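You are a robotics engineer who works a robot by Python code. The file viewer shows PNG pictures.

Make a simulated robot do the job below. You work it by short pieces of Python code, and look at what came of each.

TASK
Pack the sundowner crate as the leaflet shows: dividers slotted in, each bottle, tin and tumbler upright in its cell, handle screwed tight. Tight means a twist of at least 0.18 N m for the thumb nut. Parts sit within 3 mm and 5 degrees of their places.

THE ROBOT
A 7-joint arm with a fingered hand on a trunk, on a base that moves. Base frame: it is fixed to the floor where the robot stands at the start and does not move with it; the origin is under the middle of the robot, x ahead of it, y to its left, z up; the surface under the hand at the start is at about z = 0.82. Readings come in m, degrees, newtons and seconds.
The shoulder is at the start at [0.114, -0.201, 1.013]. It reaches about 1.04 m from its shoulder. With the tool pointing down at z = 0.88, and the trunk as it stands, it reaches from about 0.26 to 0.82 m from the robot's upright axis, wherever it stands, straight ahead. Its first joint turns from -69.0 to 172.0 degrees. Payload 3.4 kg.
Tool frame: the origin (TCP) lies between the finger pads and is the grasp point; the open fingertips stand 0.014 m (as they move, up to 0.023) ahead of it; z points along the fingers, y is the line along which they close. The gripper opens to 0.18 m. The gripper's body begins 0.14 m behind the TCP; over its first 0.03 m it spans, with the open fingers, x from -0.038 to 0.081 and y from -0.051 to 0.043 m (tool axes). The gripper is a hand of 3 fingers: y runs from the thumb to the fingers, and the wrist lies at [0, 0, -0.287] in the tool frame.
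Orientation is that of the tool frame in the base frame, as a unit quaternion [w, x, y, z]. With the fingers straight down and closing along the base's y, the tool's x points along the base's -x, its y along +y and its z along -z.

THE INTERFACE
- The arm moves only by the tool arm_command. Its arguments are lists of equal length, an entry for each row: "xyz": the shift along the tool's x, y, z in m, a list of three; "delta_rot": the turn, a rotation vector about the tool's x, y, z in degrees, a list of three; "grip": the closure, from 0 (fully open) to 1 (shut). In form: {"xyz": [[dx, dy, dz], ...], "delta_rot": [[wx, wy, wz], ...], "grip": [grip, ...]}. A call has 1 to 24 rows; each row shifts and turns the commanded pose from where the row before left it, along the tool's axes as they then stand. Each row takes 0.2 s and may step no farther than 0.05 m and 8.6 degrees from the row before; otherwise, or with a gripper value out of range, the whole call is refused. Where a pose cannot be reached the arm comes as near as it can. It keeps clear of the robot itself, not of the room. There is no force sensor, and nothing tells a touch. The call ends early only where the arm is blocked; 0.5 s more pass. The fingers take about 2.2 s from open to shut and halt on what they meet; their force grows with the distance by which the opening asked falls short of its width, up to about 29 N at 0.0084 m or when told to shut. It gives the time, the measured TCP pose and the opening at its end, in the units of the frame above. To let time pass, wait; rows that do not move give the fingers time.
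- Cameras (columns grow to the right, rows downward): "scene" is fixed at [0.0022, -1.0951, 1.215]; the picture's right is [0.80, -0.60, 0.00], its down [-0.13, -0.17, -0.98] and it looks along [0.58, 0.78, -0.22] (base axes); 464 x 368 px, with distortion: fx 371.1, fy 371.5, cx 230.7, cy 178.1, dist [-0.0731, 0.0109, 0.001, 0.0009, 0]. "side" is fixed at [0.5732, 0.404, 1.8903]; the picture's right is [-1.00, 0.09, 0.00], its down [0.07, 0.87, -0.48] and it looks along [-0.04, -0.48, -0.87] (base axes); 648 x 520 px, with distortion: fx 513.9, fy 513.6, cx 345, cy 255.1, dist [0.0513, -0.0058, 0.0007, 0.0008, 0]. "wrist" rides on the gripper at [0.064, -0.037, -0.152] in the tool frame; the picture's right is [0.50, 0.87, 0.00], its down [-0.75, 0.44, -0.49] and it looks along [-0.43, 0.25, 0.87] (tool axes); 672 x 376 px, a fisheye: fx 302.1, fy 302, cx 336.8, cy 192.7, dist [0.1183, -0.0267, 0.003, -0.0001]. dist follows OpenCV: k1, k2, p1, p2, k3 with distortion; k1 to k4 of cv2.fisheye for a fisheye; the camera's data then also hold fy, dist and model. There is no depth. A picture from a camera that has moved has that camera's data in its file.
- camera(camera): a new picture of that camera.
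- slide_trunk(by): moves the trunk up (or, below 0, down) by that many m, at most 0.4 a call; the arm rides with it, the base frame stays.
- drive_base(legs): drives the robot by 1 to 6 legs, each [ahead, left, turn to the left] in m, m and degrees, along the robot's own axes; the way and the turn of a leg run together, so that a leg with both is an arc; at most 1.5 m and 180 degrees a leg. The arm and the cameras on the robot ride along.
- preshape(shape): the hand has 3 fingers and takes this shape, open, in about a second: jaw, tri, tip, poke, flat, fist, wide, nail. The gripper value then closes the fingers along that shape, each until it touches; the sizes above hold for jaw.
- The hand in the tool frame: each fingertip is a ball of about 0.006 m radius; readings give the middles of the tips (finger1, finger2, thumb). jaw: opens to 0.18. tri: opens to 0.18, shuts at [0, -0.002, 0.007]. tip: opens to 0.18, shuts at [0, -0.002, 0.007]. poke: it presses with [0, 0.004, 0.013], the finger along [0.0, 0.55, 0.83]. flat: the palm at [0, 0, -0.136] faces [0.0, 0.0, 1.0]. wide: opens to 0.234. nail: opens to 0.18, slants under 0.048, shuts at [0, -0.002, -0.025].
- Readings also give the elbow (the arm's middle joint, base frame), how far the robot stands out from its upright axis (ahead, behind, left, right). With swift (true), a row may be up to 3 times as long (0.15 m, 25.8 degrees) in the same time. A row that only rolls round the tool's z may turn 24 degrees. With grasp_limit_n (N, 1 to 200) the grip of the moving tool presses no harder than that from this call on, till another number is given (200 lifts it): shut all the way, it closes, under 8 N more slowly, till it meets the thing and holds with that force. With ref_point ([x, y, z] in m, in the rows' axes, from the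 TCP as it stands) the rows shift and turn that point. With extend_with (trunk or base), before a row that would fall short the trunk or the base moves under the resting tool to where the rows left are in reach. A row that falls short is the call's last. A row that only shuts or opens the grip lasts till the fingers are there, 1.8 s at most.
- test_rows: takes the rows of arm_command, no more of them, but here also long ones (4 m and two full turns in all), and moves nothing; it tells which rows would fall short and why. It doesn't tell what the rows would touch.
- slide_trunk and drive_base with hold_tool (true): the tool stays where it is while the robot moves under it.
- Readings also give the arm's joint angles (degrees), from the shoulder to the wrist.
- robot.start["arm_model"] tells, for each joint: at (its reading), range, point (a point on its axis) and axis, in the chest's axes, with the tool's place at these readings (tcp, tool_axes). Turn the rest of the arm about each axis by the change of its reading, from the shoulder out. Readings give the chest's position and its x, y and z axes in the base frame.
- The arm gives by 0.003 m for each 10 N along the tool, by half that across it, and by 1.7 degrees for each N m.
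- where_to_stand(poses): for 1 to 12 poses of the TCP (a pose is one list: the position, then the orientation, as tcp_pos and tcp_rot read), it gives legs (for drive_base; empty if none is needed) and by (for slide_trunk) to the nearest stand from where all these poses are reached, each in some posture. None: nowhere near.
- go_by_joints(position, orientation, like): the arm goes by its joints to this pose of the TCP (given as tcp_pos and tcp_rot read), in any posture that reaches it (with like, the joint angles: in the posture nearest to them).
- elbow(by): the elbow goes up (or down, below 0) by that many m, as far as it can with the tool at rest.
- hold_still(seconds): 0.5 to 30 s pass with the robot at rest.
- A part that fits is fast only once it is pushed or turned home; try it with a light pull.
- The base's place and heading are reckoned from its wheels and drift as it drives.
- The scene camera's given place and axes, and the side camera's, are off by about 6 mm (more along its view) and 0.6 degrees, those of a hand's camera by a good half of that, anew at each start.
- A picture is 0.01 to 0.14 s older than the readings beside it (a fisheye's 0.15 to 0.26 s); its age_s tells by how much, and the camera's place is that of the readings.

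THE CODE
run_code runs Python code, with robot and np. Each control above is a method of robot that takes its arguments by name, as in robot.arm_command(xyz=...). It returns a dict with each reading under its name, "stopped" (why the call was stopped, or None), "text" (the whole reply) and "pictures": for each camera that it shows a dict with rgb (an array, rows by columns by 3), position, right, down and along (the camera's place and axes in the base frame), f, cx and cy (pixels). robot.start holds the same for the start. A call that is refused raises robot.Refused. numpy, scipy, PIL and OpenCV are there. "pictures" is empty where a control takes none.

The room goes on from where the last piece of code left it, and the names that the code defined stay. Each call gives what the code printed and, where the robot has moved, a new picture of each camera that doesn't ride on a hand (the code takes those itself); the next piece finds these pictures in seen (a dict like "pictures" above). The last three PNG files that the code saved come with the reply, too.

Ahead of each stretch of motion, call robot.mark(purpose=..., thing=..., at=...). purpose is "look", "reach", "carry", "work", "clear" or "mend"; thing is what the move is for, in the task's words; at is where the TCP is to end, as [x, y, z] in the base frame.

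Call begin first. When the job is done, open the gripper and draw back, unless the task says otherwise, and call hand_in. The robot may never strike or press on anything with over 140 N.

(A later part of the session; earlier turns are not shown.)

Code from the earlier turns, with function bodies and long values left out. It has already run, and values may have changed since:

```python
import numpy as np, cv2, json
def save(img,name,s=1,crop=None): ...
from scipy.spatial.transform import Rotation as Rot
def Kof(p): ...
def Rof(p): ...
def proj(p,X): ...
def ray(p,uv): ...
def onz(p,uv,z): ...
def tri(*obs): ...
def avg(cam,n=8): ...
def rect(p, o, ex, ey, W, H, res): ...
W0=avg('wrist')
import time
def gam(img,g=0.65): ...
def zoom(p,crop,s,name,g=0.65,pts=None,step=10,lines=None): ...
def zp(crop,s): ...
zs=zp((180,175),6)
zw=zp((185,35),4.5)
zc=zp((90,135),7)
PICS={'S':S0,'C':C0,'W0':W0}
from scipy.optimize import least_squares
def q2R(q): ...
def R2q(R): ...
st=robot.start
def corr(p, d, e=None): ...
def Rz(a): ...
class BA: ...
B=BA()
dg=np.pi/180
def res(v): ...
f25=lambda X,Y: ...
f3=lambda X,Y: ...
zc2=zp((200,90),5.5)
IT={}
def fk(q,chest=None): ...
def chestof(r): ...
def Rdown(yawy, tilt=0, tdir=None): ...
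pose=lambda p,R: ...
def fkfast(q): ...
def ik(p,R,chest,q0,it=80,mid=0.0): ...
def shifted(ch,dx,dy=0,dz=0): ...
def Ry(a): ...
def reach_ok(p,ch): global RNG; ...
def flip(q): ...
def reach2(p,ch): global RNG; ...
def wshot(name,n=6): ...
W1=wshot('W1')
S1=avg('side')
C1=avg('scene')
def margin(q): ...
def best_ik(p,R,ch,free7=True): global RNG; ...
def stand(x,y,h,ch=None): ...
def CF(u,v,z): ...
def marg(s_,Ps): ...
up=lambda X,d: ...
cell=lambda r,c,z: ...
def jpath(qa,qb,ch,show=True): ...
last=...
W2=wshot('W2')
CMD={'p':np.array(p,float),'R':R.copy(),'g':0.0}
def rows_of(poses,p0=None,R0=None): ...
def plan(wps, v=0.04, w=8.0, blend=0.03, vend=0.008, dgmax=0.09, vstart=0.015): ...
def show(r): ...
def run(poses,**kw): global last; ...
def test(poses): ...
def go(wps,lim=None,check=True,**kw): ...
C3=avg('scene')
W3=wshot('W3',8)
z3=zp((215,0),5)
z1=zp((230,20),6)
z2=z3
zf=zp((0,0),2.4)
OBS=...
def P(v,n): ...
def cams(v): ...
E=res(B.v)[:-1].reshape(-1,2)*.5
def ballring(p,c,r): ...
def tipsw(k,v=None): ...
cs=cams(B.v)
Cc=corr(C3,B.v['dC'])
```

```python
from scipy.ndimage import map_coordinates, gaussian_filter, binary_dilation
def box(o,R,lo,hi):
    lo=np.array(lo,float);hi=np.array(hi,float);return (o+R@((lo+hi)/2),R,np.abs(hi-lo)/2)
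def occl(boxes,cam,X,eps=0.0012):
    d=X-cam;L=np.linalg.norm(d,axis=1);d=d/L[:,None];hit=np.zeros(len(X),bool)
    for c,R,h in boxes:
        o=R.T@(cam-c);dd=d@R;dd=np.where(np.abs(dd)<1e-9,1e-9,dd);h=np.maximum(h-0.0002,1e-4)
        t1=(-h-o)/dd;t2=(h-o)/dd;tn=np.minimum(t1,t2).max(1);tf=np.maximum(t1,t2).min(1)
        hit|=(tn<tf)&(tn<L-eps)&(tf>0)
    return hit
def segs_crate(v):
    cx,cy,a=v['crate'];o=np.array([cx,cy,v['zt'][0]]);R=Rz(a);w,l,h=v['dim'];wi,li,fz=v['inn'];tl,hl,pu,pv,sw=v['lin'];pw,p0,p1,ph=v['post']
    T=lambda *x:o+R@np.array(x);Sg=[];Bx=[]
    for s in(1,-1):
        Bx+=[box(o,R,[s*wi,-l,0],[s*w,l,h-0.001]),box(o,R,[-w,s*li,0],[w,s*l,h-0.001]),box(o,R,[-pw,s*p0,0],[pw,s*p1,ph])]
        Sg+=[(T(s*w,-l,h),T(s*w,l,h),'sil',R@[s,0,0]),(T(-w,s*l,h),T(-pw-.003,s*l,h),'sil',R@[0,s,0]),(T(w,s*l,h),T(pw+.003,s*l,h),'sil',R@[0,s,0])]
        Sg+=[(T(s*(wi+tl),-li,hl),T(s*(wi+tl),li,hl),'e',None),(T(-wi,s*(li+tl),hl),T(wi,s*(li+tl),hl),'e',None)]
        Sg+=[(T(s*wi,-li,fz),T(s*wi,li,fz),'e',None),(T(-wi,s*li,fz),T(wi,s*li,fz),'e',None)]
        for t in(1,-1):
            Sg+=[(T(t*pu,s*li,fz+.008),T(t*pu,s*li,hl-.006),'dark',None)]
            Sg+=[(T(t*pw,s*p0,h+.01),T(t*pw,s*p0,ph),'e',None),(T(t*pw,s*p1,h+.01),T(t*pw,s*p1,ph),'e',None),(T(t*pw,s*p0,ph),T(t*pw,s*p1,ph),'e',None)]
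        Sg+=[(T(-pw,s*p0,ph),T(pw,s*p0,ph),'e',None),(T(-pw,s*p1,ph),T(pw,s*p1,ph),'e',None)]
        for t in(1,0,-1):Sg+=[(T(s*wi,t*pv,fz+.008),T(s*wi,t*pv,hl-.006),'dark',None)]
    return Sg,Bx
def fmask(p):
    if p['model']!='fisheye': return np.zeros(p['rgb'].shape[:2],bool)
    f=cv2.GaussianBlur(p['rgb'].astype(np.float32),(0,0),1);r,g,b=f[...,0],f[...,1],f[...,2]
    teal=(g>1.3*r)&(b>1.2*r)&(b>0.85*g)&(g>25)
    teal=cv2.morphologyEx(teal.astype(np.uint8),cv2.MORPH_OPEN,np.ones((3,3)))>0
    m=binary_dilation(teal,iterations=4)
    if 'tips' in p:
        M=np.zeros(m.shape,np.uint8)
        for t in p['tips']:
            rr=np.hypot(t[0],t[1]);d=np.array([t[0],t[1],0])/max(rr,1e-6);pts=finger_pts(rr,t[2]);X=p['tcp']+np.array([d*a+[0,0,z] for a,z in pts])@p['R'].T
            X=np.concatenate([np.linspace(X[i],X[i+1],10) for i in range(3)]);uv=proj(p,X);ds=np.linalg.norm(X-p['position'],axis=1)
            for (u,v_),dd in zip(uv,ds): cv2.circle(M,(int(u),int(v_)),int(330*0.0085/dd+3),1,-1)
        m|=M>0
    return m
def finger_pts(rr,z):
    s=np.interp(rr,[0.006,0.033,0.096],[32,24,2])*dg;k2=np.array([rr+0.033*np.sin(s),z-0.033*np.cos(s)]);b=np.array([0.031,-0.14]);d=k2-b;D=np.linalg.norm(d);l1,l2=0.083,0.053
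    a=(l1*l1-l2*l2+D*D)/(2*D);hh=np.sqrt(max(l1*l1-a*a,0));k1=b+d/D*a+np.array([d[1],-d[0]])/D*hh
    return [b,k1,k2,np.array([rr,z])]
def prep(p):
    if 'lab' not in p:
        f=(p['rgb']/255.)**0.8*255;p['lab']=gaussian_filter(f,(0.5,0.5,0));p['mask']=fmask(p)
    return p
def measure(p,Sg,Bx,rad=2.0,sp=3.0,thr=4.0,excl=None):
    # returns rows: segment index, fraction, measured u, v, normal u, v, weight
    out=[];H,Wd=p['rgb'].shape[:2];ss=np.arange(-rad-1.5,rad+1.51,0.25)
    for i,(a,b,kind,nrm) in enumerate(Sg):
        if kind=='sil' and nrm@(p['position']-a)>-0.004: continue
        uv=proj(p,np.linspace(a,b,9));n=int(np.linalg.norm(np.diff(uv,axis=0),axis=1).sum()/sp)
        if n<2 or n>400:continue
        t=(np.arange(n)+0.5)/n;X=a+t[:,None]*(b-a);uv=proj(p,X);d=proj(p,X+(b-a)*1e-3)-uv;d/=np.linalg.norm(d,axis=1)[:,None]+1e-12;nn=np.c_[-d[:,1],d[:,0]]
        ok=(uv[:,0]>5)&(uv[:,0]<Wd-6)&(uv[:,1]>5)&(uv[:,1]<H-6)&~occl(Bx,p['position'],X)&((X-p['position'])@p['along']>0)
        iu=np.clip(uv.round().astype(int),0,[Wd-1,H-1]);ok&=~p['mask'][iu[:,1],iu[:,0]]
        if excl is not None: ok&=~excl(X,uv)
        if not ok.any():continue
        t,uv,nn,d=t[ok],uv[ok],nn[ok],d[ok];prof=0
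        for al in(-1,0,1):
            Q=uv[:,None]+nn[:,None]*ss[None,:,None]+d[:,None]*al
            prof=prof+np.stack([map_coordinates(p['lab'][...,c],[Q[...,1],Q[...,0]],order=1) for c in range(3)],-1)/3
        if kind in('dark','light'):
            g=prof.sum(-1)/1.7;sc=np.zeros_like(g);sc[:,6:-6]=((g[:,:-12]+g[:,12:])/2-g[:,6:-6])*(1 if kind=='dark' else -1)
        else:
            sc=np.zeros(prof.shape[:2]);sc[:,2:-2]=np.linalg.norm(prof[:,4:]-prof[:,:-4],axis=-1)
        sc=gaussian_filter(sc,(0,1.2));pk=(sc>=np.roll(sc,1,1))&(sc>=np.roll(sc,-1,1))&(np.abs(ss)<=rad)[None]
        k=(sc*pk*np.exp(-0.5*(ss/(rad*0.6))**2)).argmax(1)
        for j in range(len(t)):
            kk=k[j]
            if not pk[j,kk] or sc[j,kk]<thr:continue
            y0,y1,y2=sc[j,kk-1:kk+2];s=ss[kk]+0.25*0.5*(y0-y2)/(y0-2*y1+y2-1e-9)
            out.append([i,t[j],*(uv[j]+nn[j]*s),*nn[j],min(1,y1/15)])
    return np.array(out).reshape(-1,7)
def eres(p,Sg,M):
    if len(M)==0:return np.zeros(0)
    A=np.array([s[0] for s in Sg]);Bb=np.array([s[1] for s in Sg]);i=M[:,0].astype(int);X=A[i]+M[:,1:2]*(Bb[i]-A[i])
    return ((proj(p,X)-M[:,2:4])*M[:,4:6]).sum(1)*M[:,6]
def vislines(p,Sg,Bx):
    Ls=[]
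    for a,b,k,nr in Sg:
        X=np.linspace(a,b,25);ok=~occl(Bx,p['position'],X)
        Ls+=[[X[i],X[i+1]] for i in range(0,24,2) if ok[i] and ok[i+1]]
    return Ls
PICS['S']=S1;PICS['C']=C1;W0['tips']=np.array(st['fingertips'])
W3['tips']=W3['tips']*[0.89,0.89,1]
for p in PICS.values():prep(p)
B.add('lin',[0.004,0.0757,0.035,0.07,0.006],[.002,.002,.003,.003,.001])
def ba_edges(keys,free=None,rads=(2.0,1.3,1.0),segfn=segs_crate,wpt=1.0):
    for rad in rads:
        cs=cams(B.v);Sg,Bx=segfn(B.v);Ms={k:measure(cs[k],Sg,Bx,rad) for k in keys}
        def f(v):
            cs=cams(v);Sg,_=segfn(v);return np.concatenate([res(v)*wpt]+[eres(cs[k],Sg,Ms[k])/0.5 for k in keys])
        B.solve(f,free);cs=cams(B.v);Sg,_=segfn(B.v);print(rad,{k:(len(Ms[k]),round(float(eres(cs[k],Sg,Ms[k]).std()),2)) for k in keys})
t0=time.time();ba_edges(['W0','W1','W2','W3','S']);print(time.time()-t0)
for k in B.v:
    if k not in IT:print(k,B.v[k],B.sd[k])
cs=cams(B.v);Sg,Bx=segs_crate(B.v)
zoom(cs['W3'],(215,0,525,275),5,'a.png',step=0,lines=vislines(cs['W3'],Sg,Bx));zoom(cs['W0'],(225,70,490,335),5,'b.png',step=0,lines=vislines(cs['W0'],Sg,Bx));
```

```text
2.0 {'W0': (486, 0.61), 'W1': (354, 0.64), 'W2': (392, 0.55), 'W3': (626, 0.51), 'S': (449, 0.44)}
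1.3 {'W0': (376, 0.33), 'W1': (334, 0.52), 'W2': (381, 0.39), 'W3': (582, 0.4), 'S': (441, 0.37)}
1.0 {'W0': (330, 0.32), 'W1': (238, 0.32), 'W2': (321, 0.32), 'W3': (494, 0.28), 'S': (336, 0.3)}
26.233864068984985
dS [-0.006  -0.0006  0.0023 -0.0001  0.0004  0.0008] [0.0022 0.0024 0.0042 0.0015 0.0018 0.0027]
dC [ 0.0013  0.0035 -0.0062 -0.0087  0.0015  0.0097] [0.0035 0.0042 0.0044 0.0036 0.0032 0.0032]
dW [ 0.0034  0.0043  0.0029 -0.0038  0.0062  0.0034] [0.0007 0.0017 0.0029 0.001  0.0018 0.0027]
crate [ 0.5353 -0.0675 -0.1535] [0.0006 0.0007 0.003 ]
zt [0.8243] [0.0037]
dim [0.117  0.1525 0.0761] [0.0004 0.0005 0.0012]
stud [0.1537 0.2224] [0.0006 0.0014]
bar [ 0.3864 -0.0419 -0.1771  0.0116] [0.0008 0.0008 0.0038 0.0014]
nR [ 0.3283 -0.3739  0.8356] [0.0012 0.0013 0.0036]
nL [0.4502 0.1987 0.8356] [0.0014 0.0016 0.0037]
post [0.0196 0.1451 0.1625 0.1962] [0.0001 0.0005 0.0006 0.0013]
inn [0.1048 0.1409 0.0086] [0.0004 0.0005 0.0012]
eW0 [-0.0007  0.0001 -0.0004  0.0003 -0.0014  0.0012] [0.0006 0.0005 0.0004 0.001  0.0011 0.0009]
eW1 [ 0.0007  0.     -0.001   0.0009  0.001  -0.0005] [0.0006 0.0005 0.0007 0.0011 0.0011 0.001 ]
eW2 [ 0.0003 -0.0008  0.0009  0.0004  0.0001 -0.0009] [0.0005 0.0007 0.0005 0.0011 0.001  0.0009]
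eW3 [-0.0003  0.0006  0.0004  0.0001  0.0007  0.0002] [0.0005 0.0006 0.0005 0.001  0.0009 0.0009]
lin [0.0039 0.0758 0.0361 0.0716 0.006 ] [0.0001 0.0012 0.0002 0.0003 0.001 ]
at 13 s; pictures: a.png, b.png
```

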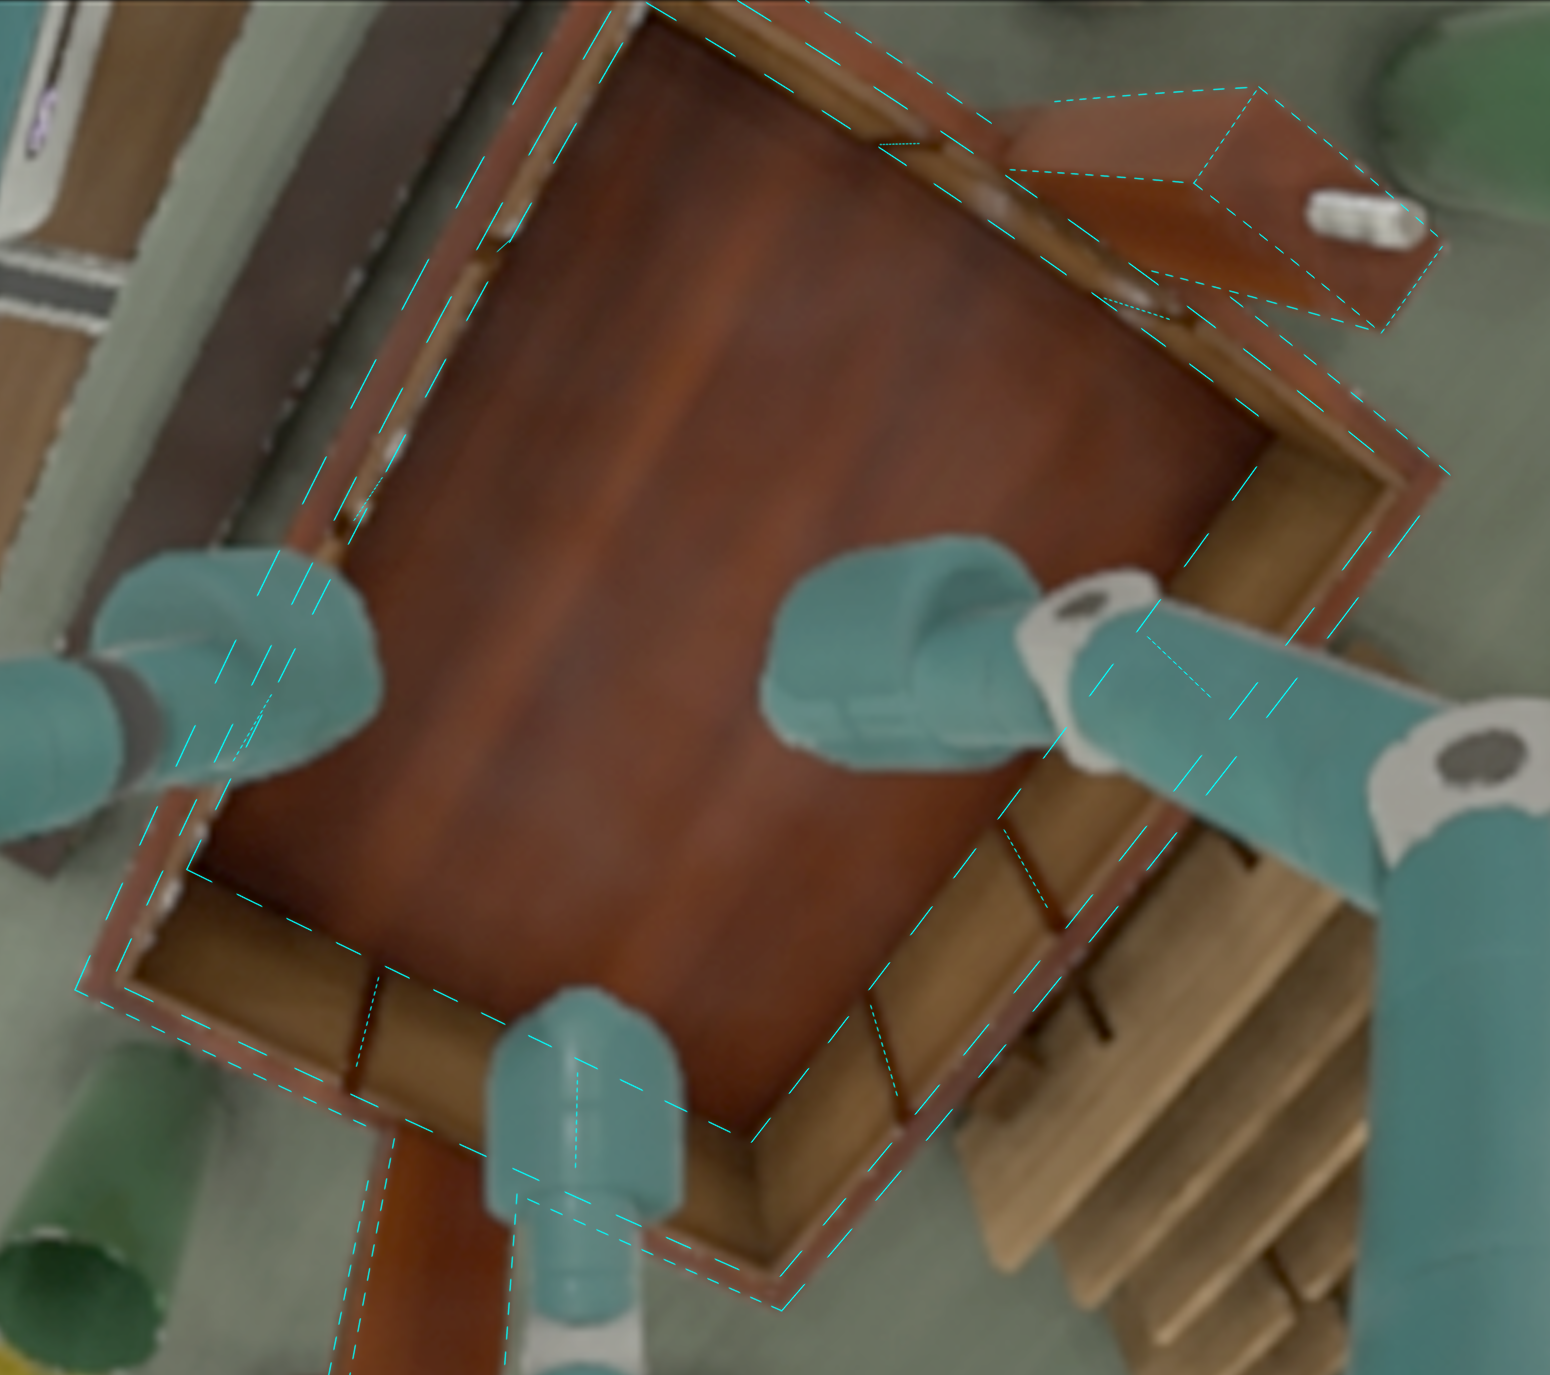

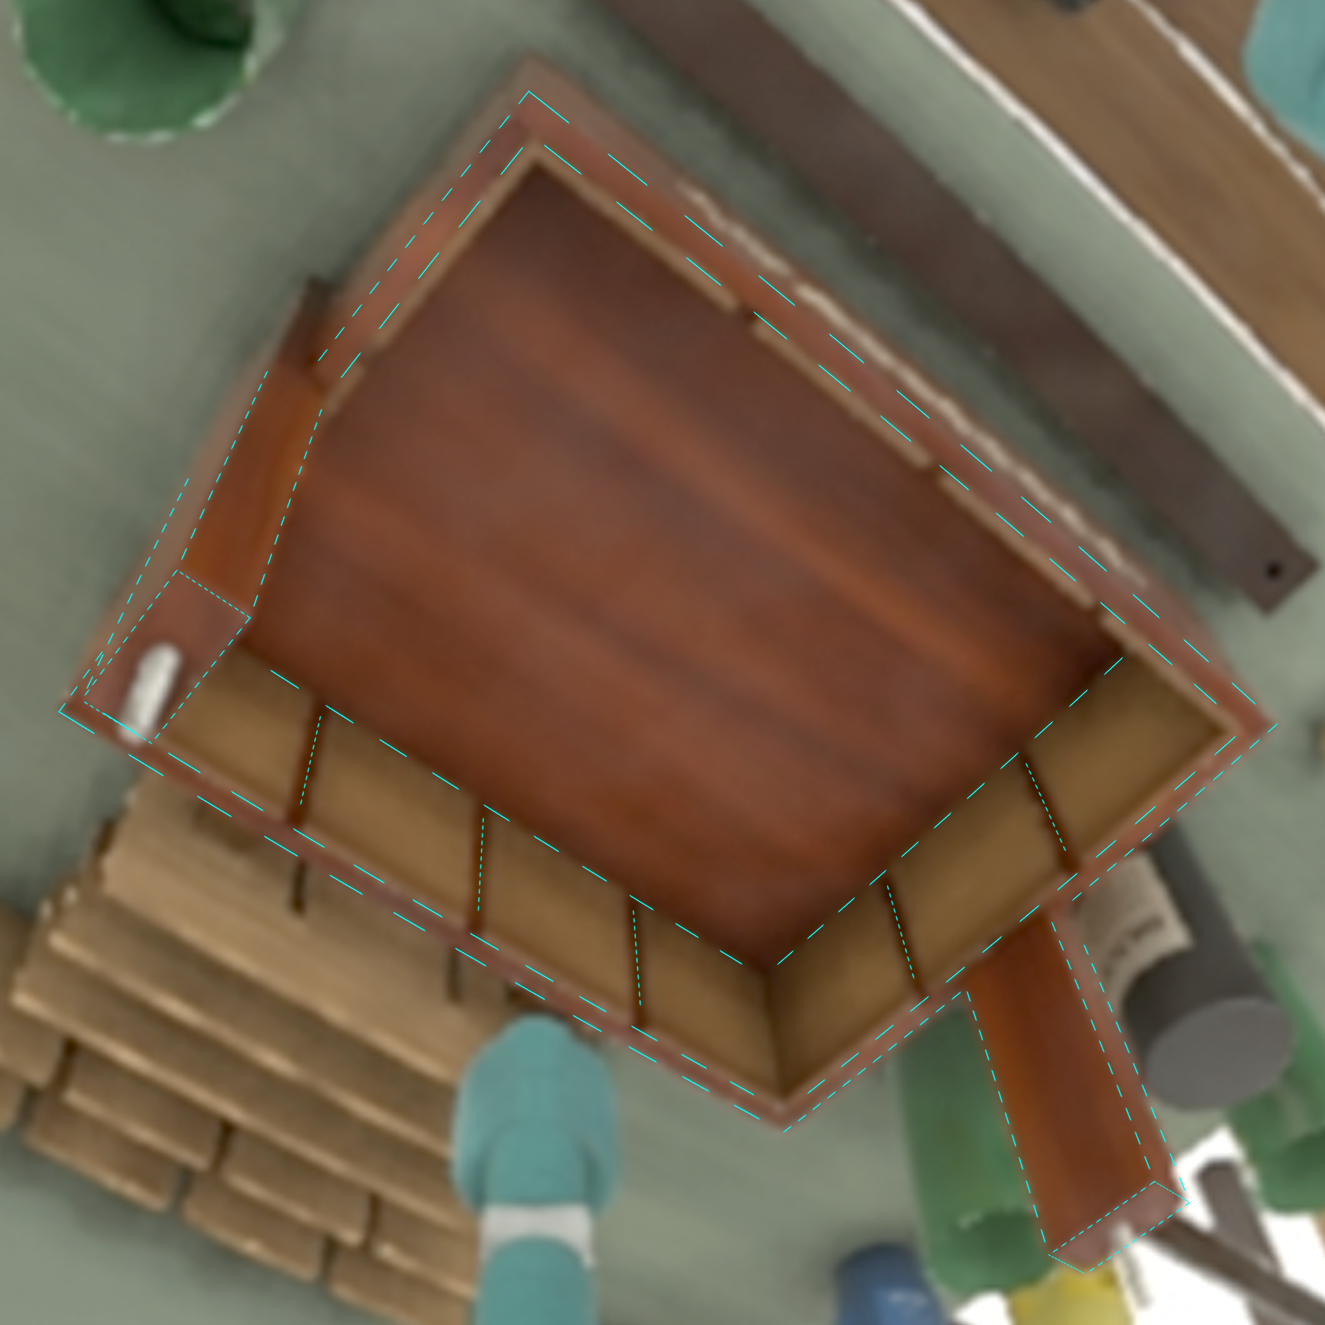

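```python
def toC(X,v=None):
    v=v or B.v;cx,cy,a=v['crate'];return (np.array(X,float)-[cx,cy,0])@Rz(a)
def CF(u,v_,z):
    cx,cy,a=B.v['crate'];return np.array([cx,cy,0])+Rz(a)@np.array([u,v_,z])
cs=cams(B.v);S,C=cs['S'],cs['C']
PT_={'L1R':[('S',zs(219,290)),('W0',zw(47,1098)),('W2',z2(1440,946)),('W1',z1(-25,1180))][:3],'L2R':[('S',zs(308,294)),('W0',zw(78,1055)),('W2',z2(1387,903))],
'S1R':[('S',zs(380,380)),('W0',zw(192,1053)),('W2',z2(1385,782)),('W3',z3(1160,1343)),('W1',z1(130,1128))],'S2R':[('S',zs(470,385)),('W2',z2(1318,733)),('W3',z3(1085,1310))],'S3R':[('S',zs(562,390)),('W2',z2(1243,685)),('W3',z3(1005,1272))],
'S3L':[('S',zs(472,930)),('W1',z1(678,1295))],'S2L':[('S',zs(372,925)),('W1',z1(626,1345))],'S1L':[('S',zs(272,918)),('C',zc(938,318))],'L2L':[('S',zs(150,1012)),('W1',z1(592,1480)),('W2',zf(1417,120))],'L1L':[('S',zs(50,1000)),('W2',zf(1438,150))]}
for n,ob in PT_.items():
    X,e=tri(*[(cs[k],uv) for k,uv in ob]);print(n,toC(X),e)
def plate_geo(o,R,hl,Hh,t,slots=None,up=True,cut=0.0):
    # o: middle of the top edge; R columns: across, along, up
    T=lambda *x:o+R@np.array(x);Sg=[]
    for s in(1,-1):
        Sg+=[(T(s*t/2,-hl+.003,0),T(s*t/2,hl-.003,0),'e',None),(T(s*t/2,-hl+.003,-Hh),T(s*t/2,hl-.003,-Hh),'e',None)]
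        for e in(1,-1):Sg+=[(T(s*t/2,e*hl,-0.003),T(s*t/2,e*hl,-Hh+.003),'e',None)]
        for y in(slots or []):
            Sg+=[(T(s*t/2,y,-0.004 if up else -Hh+0.004),T(s*t/2,y,-Hh/2+(0.004 if up else -0.004)),'dark',None)]
    return Sg,[box(o,R,[-t/2,-hl,-Hh],[t/2,hl,0])]
DV=['L1','L2','S1','S2','S3']
for n,u in zip(DV,[0.307,0.273,0.239,0.205,0.171]):B.add('d'+n,[u,0.0,0,0],[.01,.01,2*dg,3*dg])
B.add('pl',[0.1435,0.1075,0.062,0.005,0.0735],[.002,.002,.004,.0007,.004])
def div_pose(v,n):
    cx,cy,a=v['crate'];d=v['d'+n];return np.array([cx,cy,v['zt'][0]])+Rz(a)@np.array([d[0],d[1],v['pl'][4]]),Rz(a+d[2])@Ry(d[3])
RACK=list(DV)
def segs_rack(v):
    Sg=[];Bx=segs_crate(v)[1]
    for n in RACK:
        o,R=div_pose(v,n);pl=v['pl'];s,b=plate_geo(o,R,pl[0] if n[0]=='L' else pl[1],pl[2],pl[3],[-.0715,0,.0715] if n[0]=='L' else [-.0358,.0358],n[0]=='L');Sg+=s;Bx+=b
    return Sg,Bx
```

```text
L1R [ 0.3078 -0.1432  0.8964] [0.0008, 0.001, 0.0005]
L2R [ 0.2736 -0.1423  0.8976] [0.0007, 0.0015, 0.0018]
S1R [ 0.2406 -0.1075  0.8963] [0.0007, 0.0006, 0.0009, 0.0005, 0.0017]
S2R [ 0.2057 -0.1065  0.8983] [0.0003, 0.0001, 0.0003]
S3R [ 0.172  -0.1075  0.8969] [0.0008, 0.0007, 0.0007]
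S3L [0.1719 0.1073 0.8962] [0.0013, 0.0013]
S2L [0.2061 0.1075 0.8953] [0.0014, 0.0014]
S1L [0.2407 0.1067 0.8945] [0.0013, 0.0013]
L2L [0.2742 0.1434 0.8968] [0.0018, 0.0011, 0.0011]
L1L [0.3076 0.1418 0.8968] [0.0024, 0.0024]
at 13 s; pictures: none, as the robot has not moved
```

```python
for n,u in zip(DV,[0.3077,0.274,0.2405,0.206,0.172]):B.v['d'+n][:]=[u,0,0,0]
B.v['pl'][4]=0.073
ba_edges(['W0','W1','W2','W3','S'],free=['d'+n for n in DV]+['pl'],segfn=segs_rack,rads=(1.5,1.2,1.0))
for k in['d'+n for n in DV]+['pl']:print(k,B.v[k],B.sd[k])
cs=cams(B.v);Sg,Bx=segs_rack(B.v)
zoom(cs['W2'],(440,10,610,200),6,'a.png',step=0,lines=vislines(cs['W2'],Sg,Bx))
zoom(cs['S'],(180,215,300,360),8,'b.png',step=0,lines=vislines(cs['S'],Sg,Bx))
zt=B.v['zt'][0]
z4=zp((0,150),4)
print('foot',toC(onz(cs['S'],[z4(597,1345),z4(690,930),z4(885,110)],zt)))
print('foot W3',toC(onz(cs['W3'],[zf(1350,380),zf(1460,235),zf(915,835)],zt)))
print('foot W2',toC(onz(cs['W2'],[zf(1000,650),zf(1110,530),zf(1450,90)],zt)))
X,e=tri((cs['S'],z4(408,1310)),(cs['C'],zc2(84,253)));print('ledge corner',toC(X),e)
for nm,a,b in[('BL',z4(531,806),zc2(212,266)),('BR',z4(746,38),zc2(568,340)),('TR',f25(130,130),f3(1028,200))]:
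    X,e=tri((cs['S'],a),(cs['C'],b));print('leaflet',nm,toC(X),e)
```

```text
1.5 {'W0': (436, 0.44), 'W1': (369, 0.39), 'W2': (321, 0.19), 'W3': (284, 0.25), 'S': (524, 0.5)}
1.2 {'W0': (432, 0.34), 'W1': (375, 0.32), 'W2': (318, 0.18), 'W3': (283, 0.2), 'S': (508, 0.3)}
1.0 {'W0': (429, 0.37), 'W1': (385, 0.31), 'W2': (344, 0.21), 'W3': (292, 0.19), 'S': (506, 0.28)}
dL1 [ 0.3074 -0.0008 -0.0003 -0.0082] [0.0001 0.0002 0.0009 0.0043]
dL2 [ 0.2736 -0.0004  0.0005 -0.0104] [0.0001 0.0001 0.0008 0.0041]
dS1 [ 0.2396 -0.0008  0.002  -0.01  ] [0.0001 0.0002 0.0011 0.0044]
dS2 [ 0.2057 -0.0002  0.0008 -0.0102] [0.0001 0.0002 0.0011 0.0043]
dS3 [ 0.1717 -0.0004 -0.0001 -0.011 ] [0.0001 0.0002 0.0011 0.0043]
pl [0.1439 0.1077 0.0684 0.0068 0.0728] [0.0001 0.0001 0.0006 0.0001 0.0001]
foot [[ 0.3443  0.3989  0.8243]
 [ 0.3475  0.2052  0.8243]
 [ 0.3453 -0.3263  0.8243]]
foot W3 [[ 0.3384  0.1499  0.8243]
 [ 0.3376  0.2843  0.8243]
 [ 0.3554 -0.4445  0.8243]]
foot W2 [[ 0.3461 -0.431   0.8243]
 [ 0.3443 -0.2612  0.8243]
 [ 0.3425  0.2222  0.8243]]
ledge corner [0.3484 0.4042 1.0259] [0.0003, 0.0003]
leaflet BL [0.3561 0.2074 1.0333] [0.0028, 0.0028]
leaflet BR [ 0.353  -0.2107  1.0352] [0.0008, 0.0008]
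leaflet TR [ 0.5025 -0.2097  1.294 ] [0.0, 0.0]
at 13 s; pictures: a.png, b.png
```

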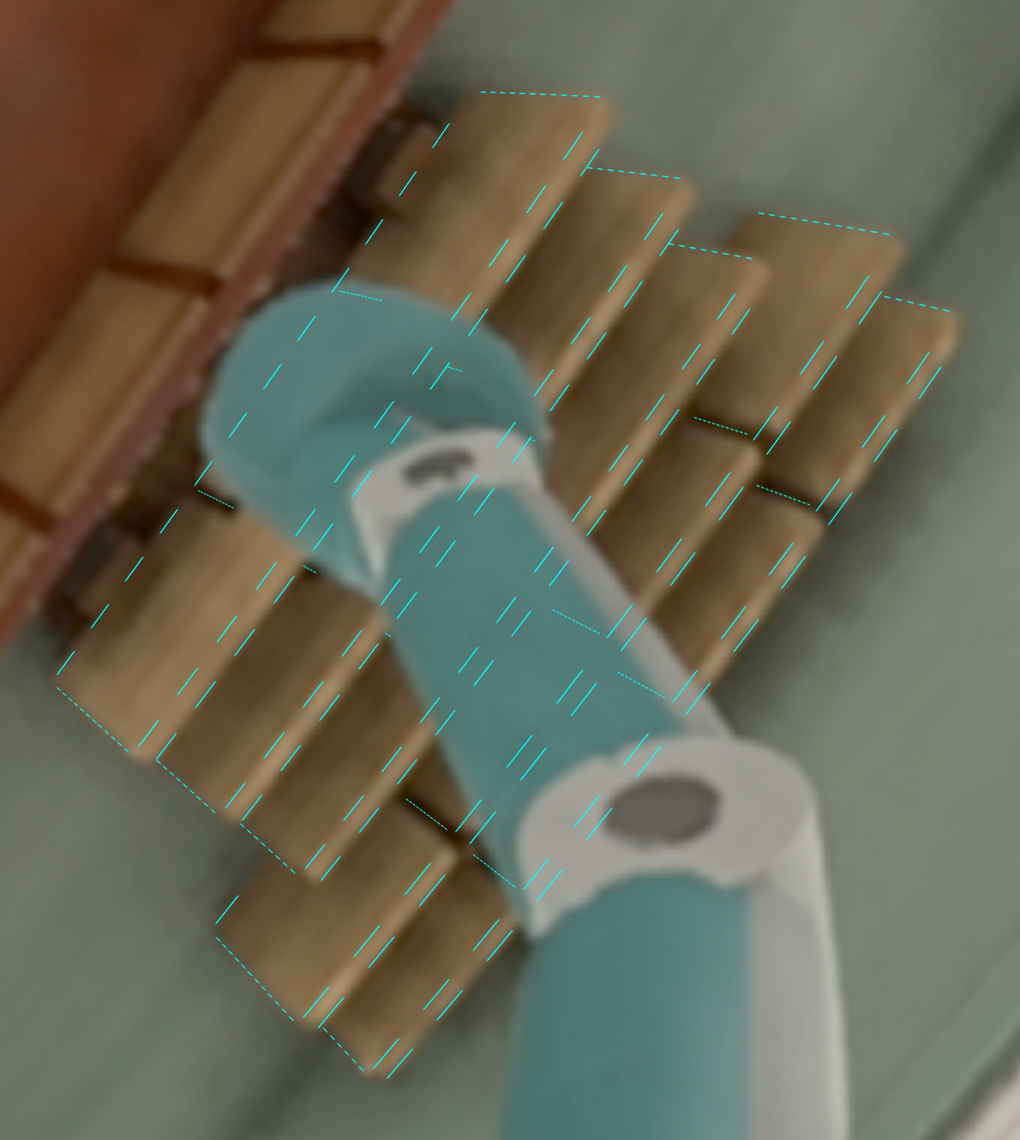

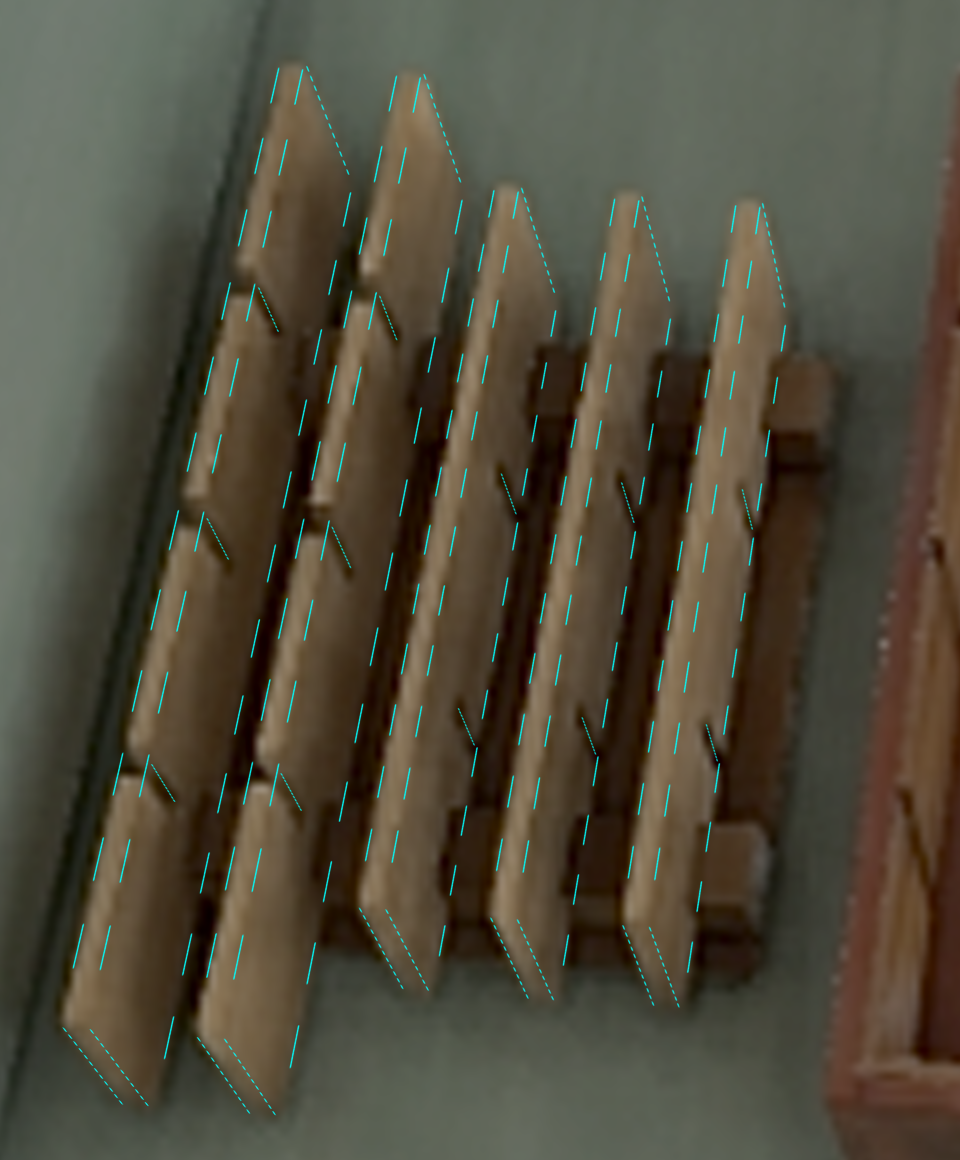

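```python
robot.mark(purpose='reach',thing='long divider',at=[float(a) for a in CF(0.276,0.035,0.89)])
def drive(leg,**kw):
    global last
    o0=np.array(last['robot x, y, heading']);r=robot.drive_base(legs=[[float(a) for a in leg]],**kw);o1=np.array(r['robot x, y, heading'])
    if not kw.get('hold_tool'):
        D=Rz((o1[2]-o0[2])*dg);CMD['p']=np.r_[o1[:2],0]+D@(CMD['p']-np.r_[o0[:2],0]);CMD['R']=D@CMD['R']
    last=r;print('base',o1);show(r);return r
r=drive([0.14,0.02,0]);print(r['text'])
W4=wshot('W4');zoom(W4,(0,0,672,376),2.4,'a.png',step=50);
```

```text
base [ 0.1384  0.0175 -0.1   ]
t 15.2 tcp [0.6205, -0.0017, 1.1] err mm [1.  0.6 0. ] deg [0.   0.   0.14] open 0.0718 q [123.5, 27.1, -105.5, 94.4, -63.5, 87.7, -108.4] stopped None
time: 15.2
tcp_pos: [0.6205, -0.0017, 1.1]
tcp_rot: [0.0, 0.759, 0.651, 0.0]
opening: 0.0718
shape: jaw
fingertips: [[0.0365, 0.0209, 0.0067], [-0.0361, 0.021, 0.0069], [0.0004, -0.0421, 0.0069]]
joint angles: [123.5, 27.1, -105.5, 94.4, -63.5, 87.7, -108.4]
elbow: [0.4891, -0.3268, 1.3895]
trunk travel left (down, up): [-0.324, 0.218]
robot x, y, heading: [0.1384, 0.0175, -0.1]
stands out: [0.587, 0.275, 0.25, 0.43]
chest position: [0.1589, 0.0159, 1.2178]
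chest axes: [[0.9984, -0.0013, -0.0561], [0.0015, 1.0, 0.0031], [0.0561, -0.0032, 0.9984]]
at 15 s; pictures: scene, side, a.png
```

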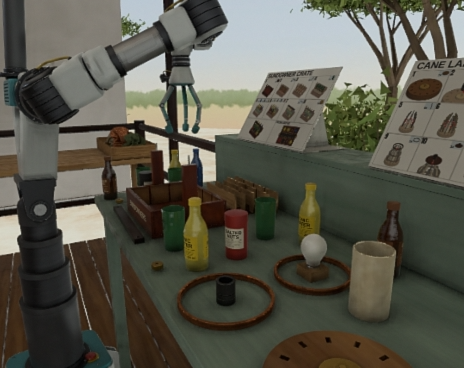

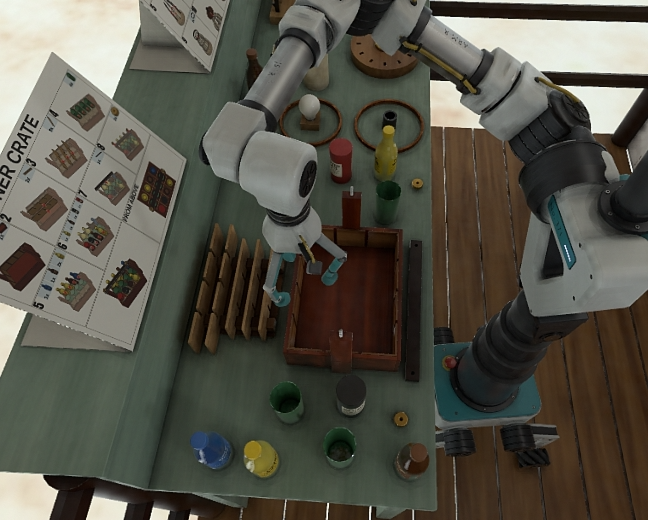

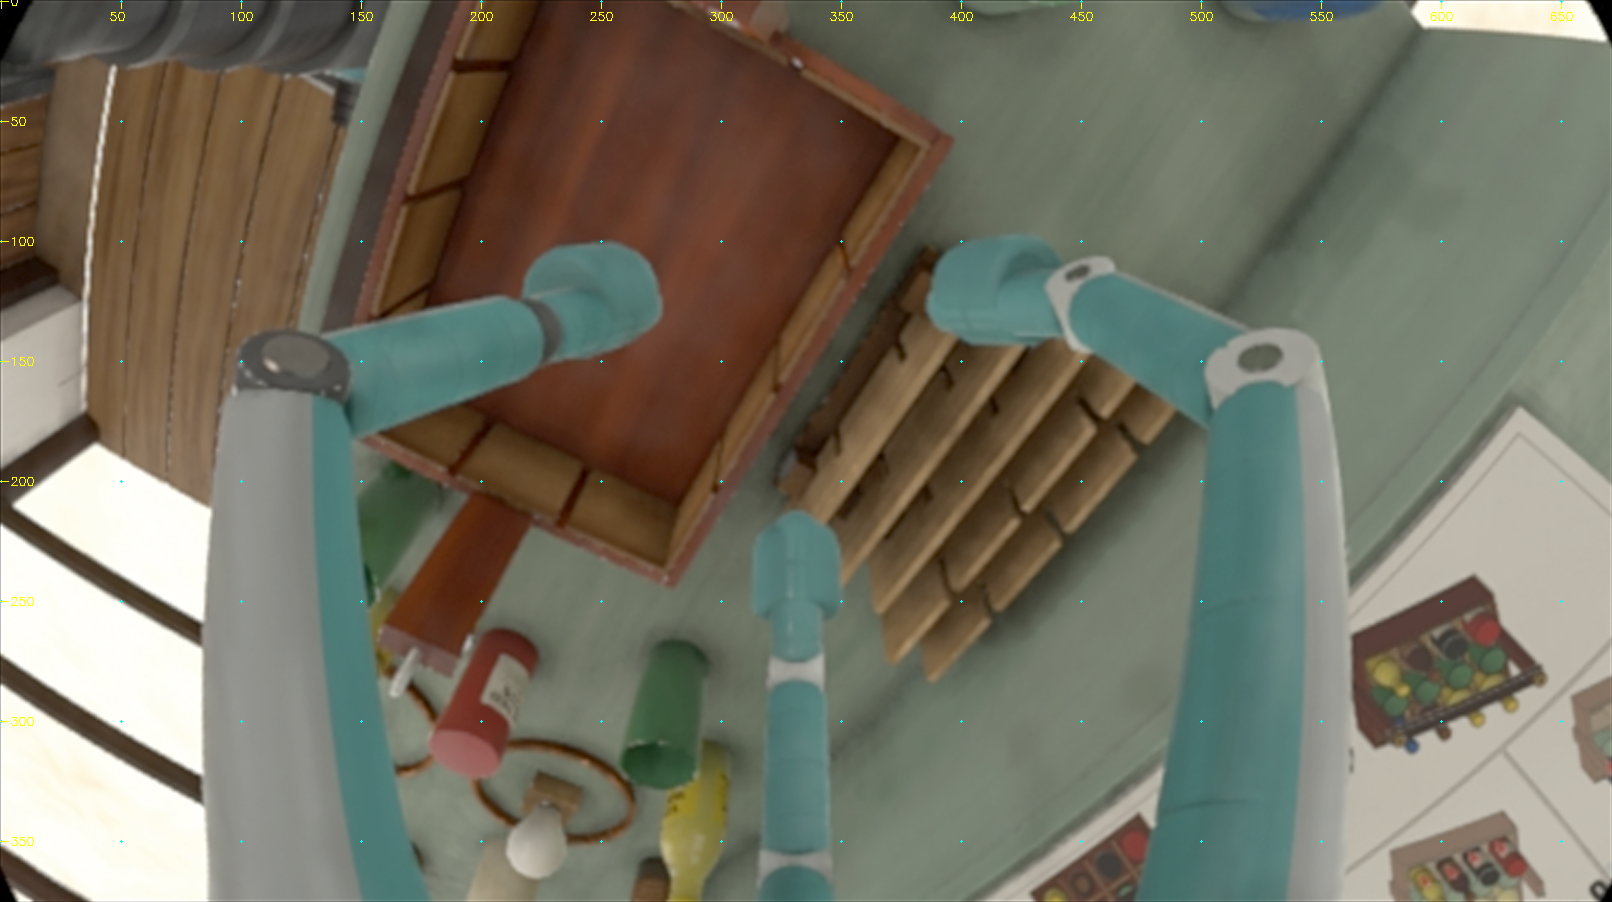

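```python
S4=corr(avg('side'),B.v['dS']);C4=corr(avg('scene'),B.v['dC'])
p_,R_,pts=fk(last['joint angles'],chestof(last));off=np.array(last['tcp_pos'])-p_;print(off);pts=pts+off
_,_,_,axs=fkfast(np.array(last['joint angles']));axs=axs@chestof(last)[1].T;print(pts,axs)
wr=pts[5];L=[[pts[3],pts[4],wr,np.array(last['tcp_pos'])],[wr-0.1*axs[5],wr+0.1*axs[5]]]
zoom(S4,(170,0,400,320),4.5,'a.png',step=20,lines=L);zoom(C4,(100,0,260,150),8,'b.png',step=10,lines=L);
```

```text
[ 0.005  -0.0045 -0.0021]
[[ 0.18   -0.1105  1.2147]
 [ 0.1798 -0.1854  1.2148]
 [ 0.2682 -0.2382  1.2669]
 [ 0.491  -0.3338  1.3883]
 [ 0.5686 -0.2453  1.3979]
 [ 0.6197 -0.0003  1.3872]
 [ 0.6198 -0.0006  1.3322]] [[-0.0026 -1.      0.0009]
 [ 0.5071 -0.002  -0.8619]
 [ 0.7661 -0.457   0.4518]
 [-0.3831  0.2395  0.8921]
 [ 0.4557  0.8891 -0.043 ]
 [-0.89    0.4559 -0.0045]
 [ 0.0027 -0.0047 -1.    ]]
at 15 s; pictures: a.png, b.png
```

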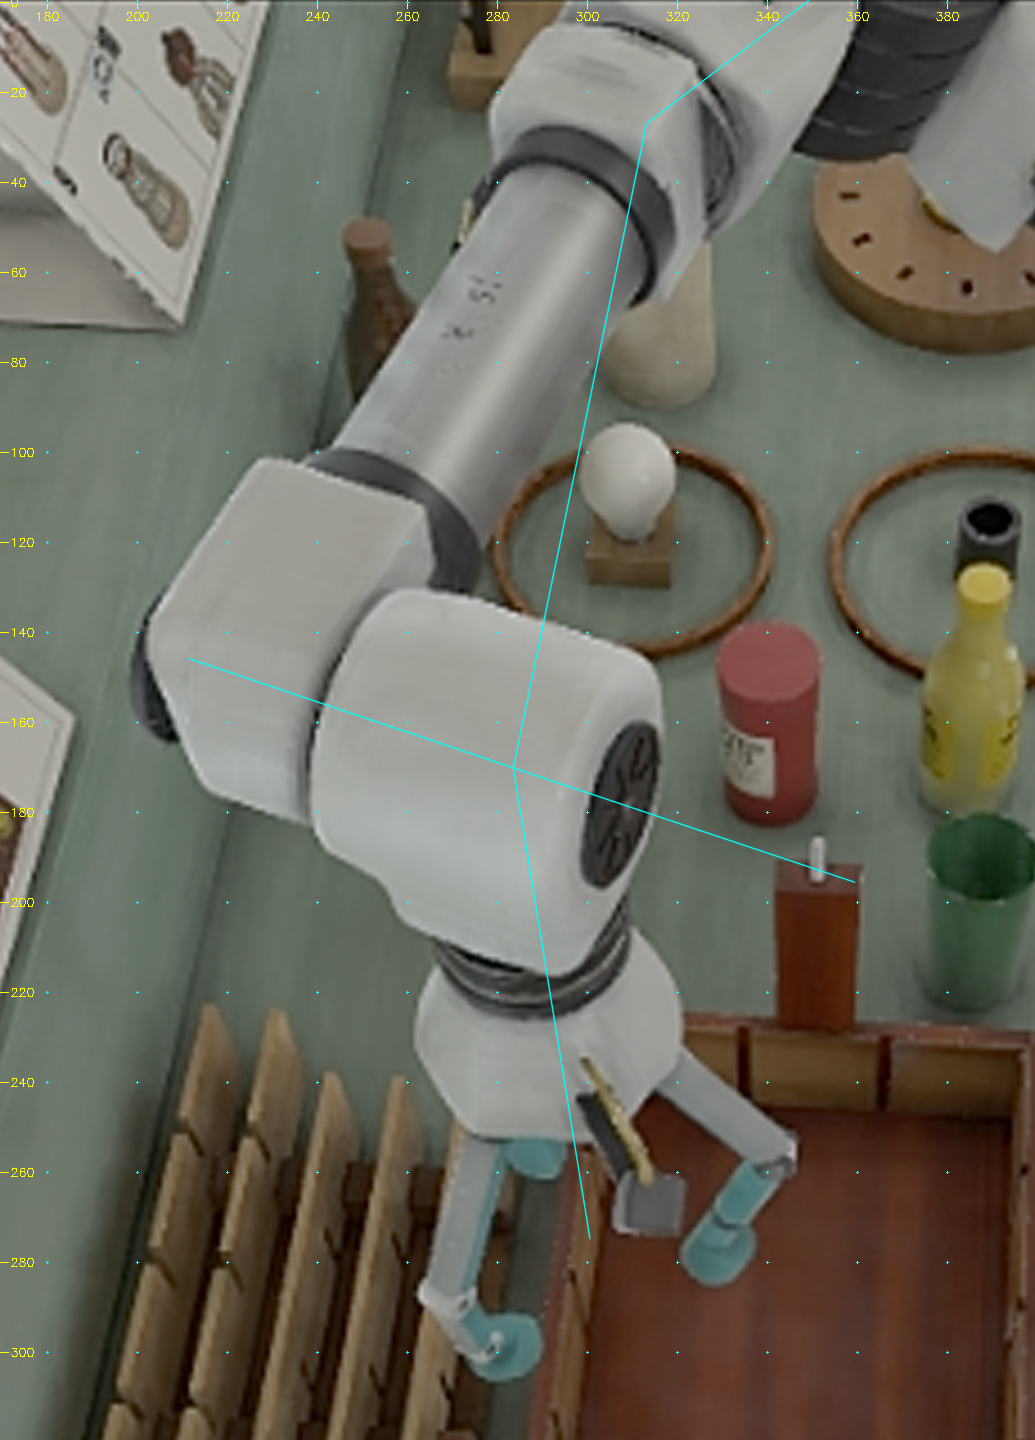

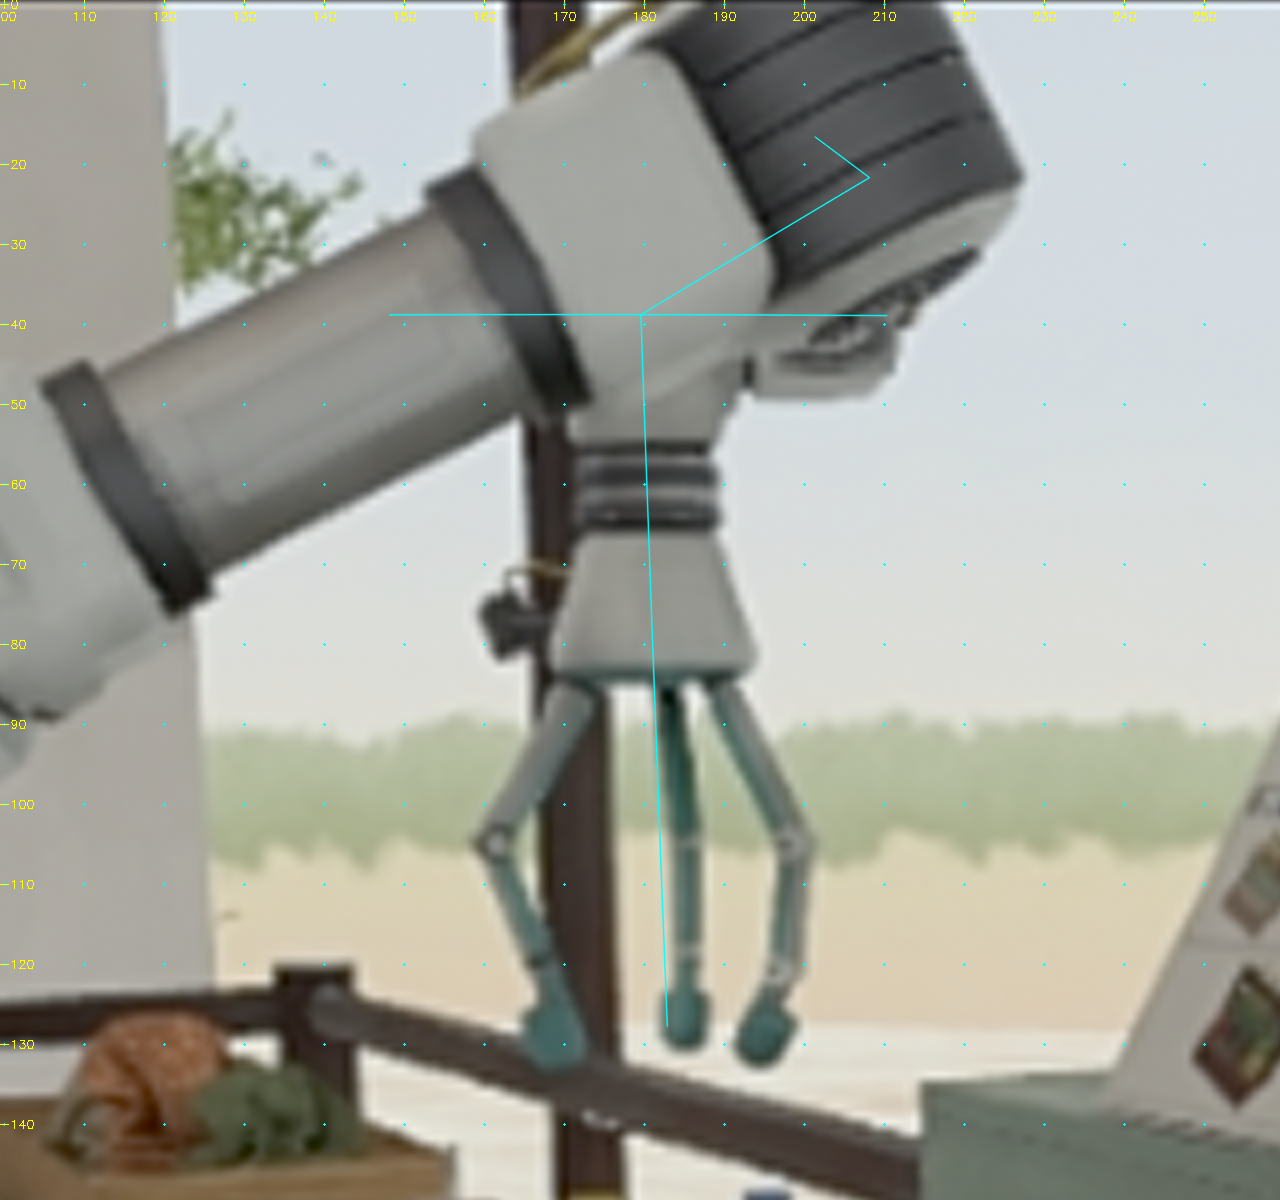

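```python
ODO=np.zeros(3)   # world = turn about the crate's middle and shift of the readings
C0xy=np.array([0.535,-0.0675,0])
def r2w(p,R=None,o=None):
    o=ODO if o is None else o;X=C0xy+(np.array(p)-C0xy)@Rz(o[2]).T+[o[0],o[1],0];return X if R is None else (X,Rz(o[2])@R)
def w2r(p,R=None):
    o=ODO;X=C0xy+(np.array(p)-C0xy-[o[0],o[1],0])@Rz(o[2]);return X if R is None else (X,Rz(-o[2])@R)
def wcam(p,e=np.zeros(6),o=None):
    o=ODO if o is None else o;q=corr(p,B.v['dW'],e);E=Rot.from_rotvec(e[3:]).as_matrix()
    q['position']=r2w(q['position'],o=o)
    for k in('right','down','along'):q[k]=Rz(o[2])@q[k]
    q['tcp'],q['R']=r2w(p['tcp']+e[:3],E@p['R'],o=o);return q
def segs_all(v):
    s1,b1=segs_crate(v);s2,b2=segs_rack(v);return s1+s2,b2
def localize(p,segfn=None,rads=(4,2.5,1.5,1.0),sig=(.004,.004,.001,.12*dg,.12*dg,.4*dg),xb=[],e0=None,excl=None):
    prep(p);Sg,Bx=(segfn or segs_all)(B.v);Bx=Bx+xb;e=np.zeros(6) if e0 is None else np.array(e0,float)
    for rad in rads:
        M=measure(wcam(p,e),Sg,Bx,rad,excl=excl)
        e=least_squares(lambda x:np.r_[eres(wcam(p,x),Sg,M)/0.7,x/np.array(sig)],e,x_scale=0.01,loss='soft_l1').x
    c=wcam(p,e);print('n',len(M),'rms',eres(c,Sg,M).std().round(2),'e mm',(e[:3]*1e3).round(1),'deg',(e[3:]/dg).round(2));c['e']=e;return c
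def set_odo(c,p):
    global ODO
    a=ODO[2]+c['e'][5];d=c['tcp']-r2w(p['tcp'],o=np.array([0,0,a]));ODO=np.array([d[0],d[1],a]);print('odo',ODO[:2],ODO[2]/dg)
c4=localize(W4);set_odo(c4,W4)
def arm_pts(q,ch,rr=0.012):
    p_,R_,pts=fk(q,ch);axs=fkfast(np.array(q))[3]@ch[1].T;wr=pts[5];o=[]
    up_=np.cross(axs[5],axs[4])
    o+=[('housing',wr-axs[5]*a+axs[4]*b+up_*c) for a in(0.05,0.095) for b in(-.05,.033) for c in(-.036,.036)]+[('housing',wr-axs[5]*0.108+0.022*(axs[4]*np.cos(t)+up_*np.sin(t))) for t in np.arange(0,6.28,0.8)]
    return p_,R_,o
def wallclear(X):
    u,v_,z=toC(X)
    return 0.346-u if z<1.034 else (0.353+(z-1.034)*0.573-u)*0.868
ch2=chestof(last)
for nm,u,tl in[('L2',0.277,0),('L2',0.277,3),('L1',0.310,8),('L1',0.310,10),('L1',0.310,13)]:
    for z in(0.893,0.95):
        q,e=ik(CF(u,0.035,z),Rdown(-8.8,tl,-8.8),ch2,last['joint angles'],mid=0)
        q2,_=best_ik(CF(u,0.035,z),Rdown(-8.8,tl,-8.8),ch2)
        print(nm,tl,z,q.round(0),[round(min(wallclear(x) for _,x in arm_pts(qq,ch2)[2]),3) for qq in(q,q2)])
```

```text
n 1055 rms 0.29 e mm [-0.6  0.8 -0.2] deg [ 0.06  0.03 -0.01]
odo [-0.0006  0.0009] -0.005122105795155793
L2 0 0.893 [ 100.   21. -113.   58.  -73.   77. -138.] [np.float64(0.047), np.float64(0.045)]
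L2 0 0.95 [ 105.   22. -112.   58.  -71.   81. -138.] [np.float64(0.075), np.float64(0.073)]
L2 3 0.893 [ 101.   23. -113.   62.  -76.   74. -135.] [np.float64(0.058), np.float64(0.057)]
L2 3 0.95 [ 106.   23. -112.   63.  -74.   79. -135.] [np.float64(0.086), np.float64(0.085)]
L1 8 0.893 [ 101.   22. -113.   60.  -79.   71. -135.] [np.float64(0.052), np.float64(0.051)]
L1 8 0.95 [ 105.   22. -112.   60.  -77.   75. -136.] [np.float64(0.08), np.float64(0.079)]
L1 10 0.893 [ 102.   23. -114.   62.  -81.   69. -133.] [np.float64(0.059), np.float64(0.058)]
L1 10 0.95 [ 106.   23. -112.   63.  -79.   74. -134.] [np.float64(0.087), np.float64(0.086)]
L1 13 0.893 [ 103.   24. -114.   66.  -84.   67. -130.] [np.float64(0.07), np.float64(0.069)]
L1 13 0.95 [ 107.   24. -113.   67.  -81.   71. -131.] [np.float64(0.098), np.float64(0.097)]
at 15 s; pictures: none, as the robot has not moved
```

```python
CMD['p']=np.array(last['tcp_pos'])-0.5*(np.array(last['tcp_pos'])-CMD['p'])
def goW(wps,**kw):
    out=[]
    for wp in wps:
        wp=list(wp)+[None]*(3-len(wp))
        if wp[1] is None: wp[0]=w2r(wp[0])
        else: wp[0],wp[1]=w2r(wp[0],wp[1])
        out.append(tuple(wp))
    return go(out,**kw)
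YA=B.v['crate'][2]/dg;print(YA)
G=lambda op:1-op/0.18
r=goW([(CF(0.26,0.035,0.99),Rdown(YA),G(0.021)),(CF(0.2776,0.035,0.92),None,None,0.025)],dgmax=0.06);print(last['fingertips'])
W5=wshot('W5');zoom(W5,(0,0,672,376),2.4,'a.png',step=50);
```

```text
-8.793486068901684
t 17.7 tcp [0.8165, -0.0747, 0.9207] err mm [0.9 1.5 0.7] deg [-0.07  0.09  0.03] open 0.0216 q [101.8, 21.5, -110.9, 58.6, -73.8, 79.7, -137.3] stopped None
[[0.0141, 0.0087, 0.0071], [-0.0144, 0.0082, 0.0074], [-0.0008, -0.017, 0.0063]]
at 18 s; pictures: scene, side, a.png
```

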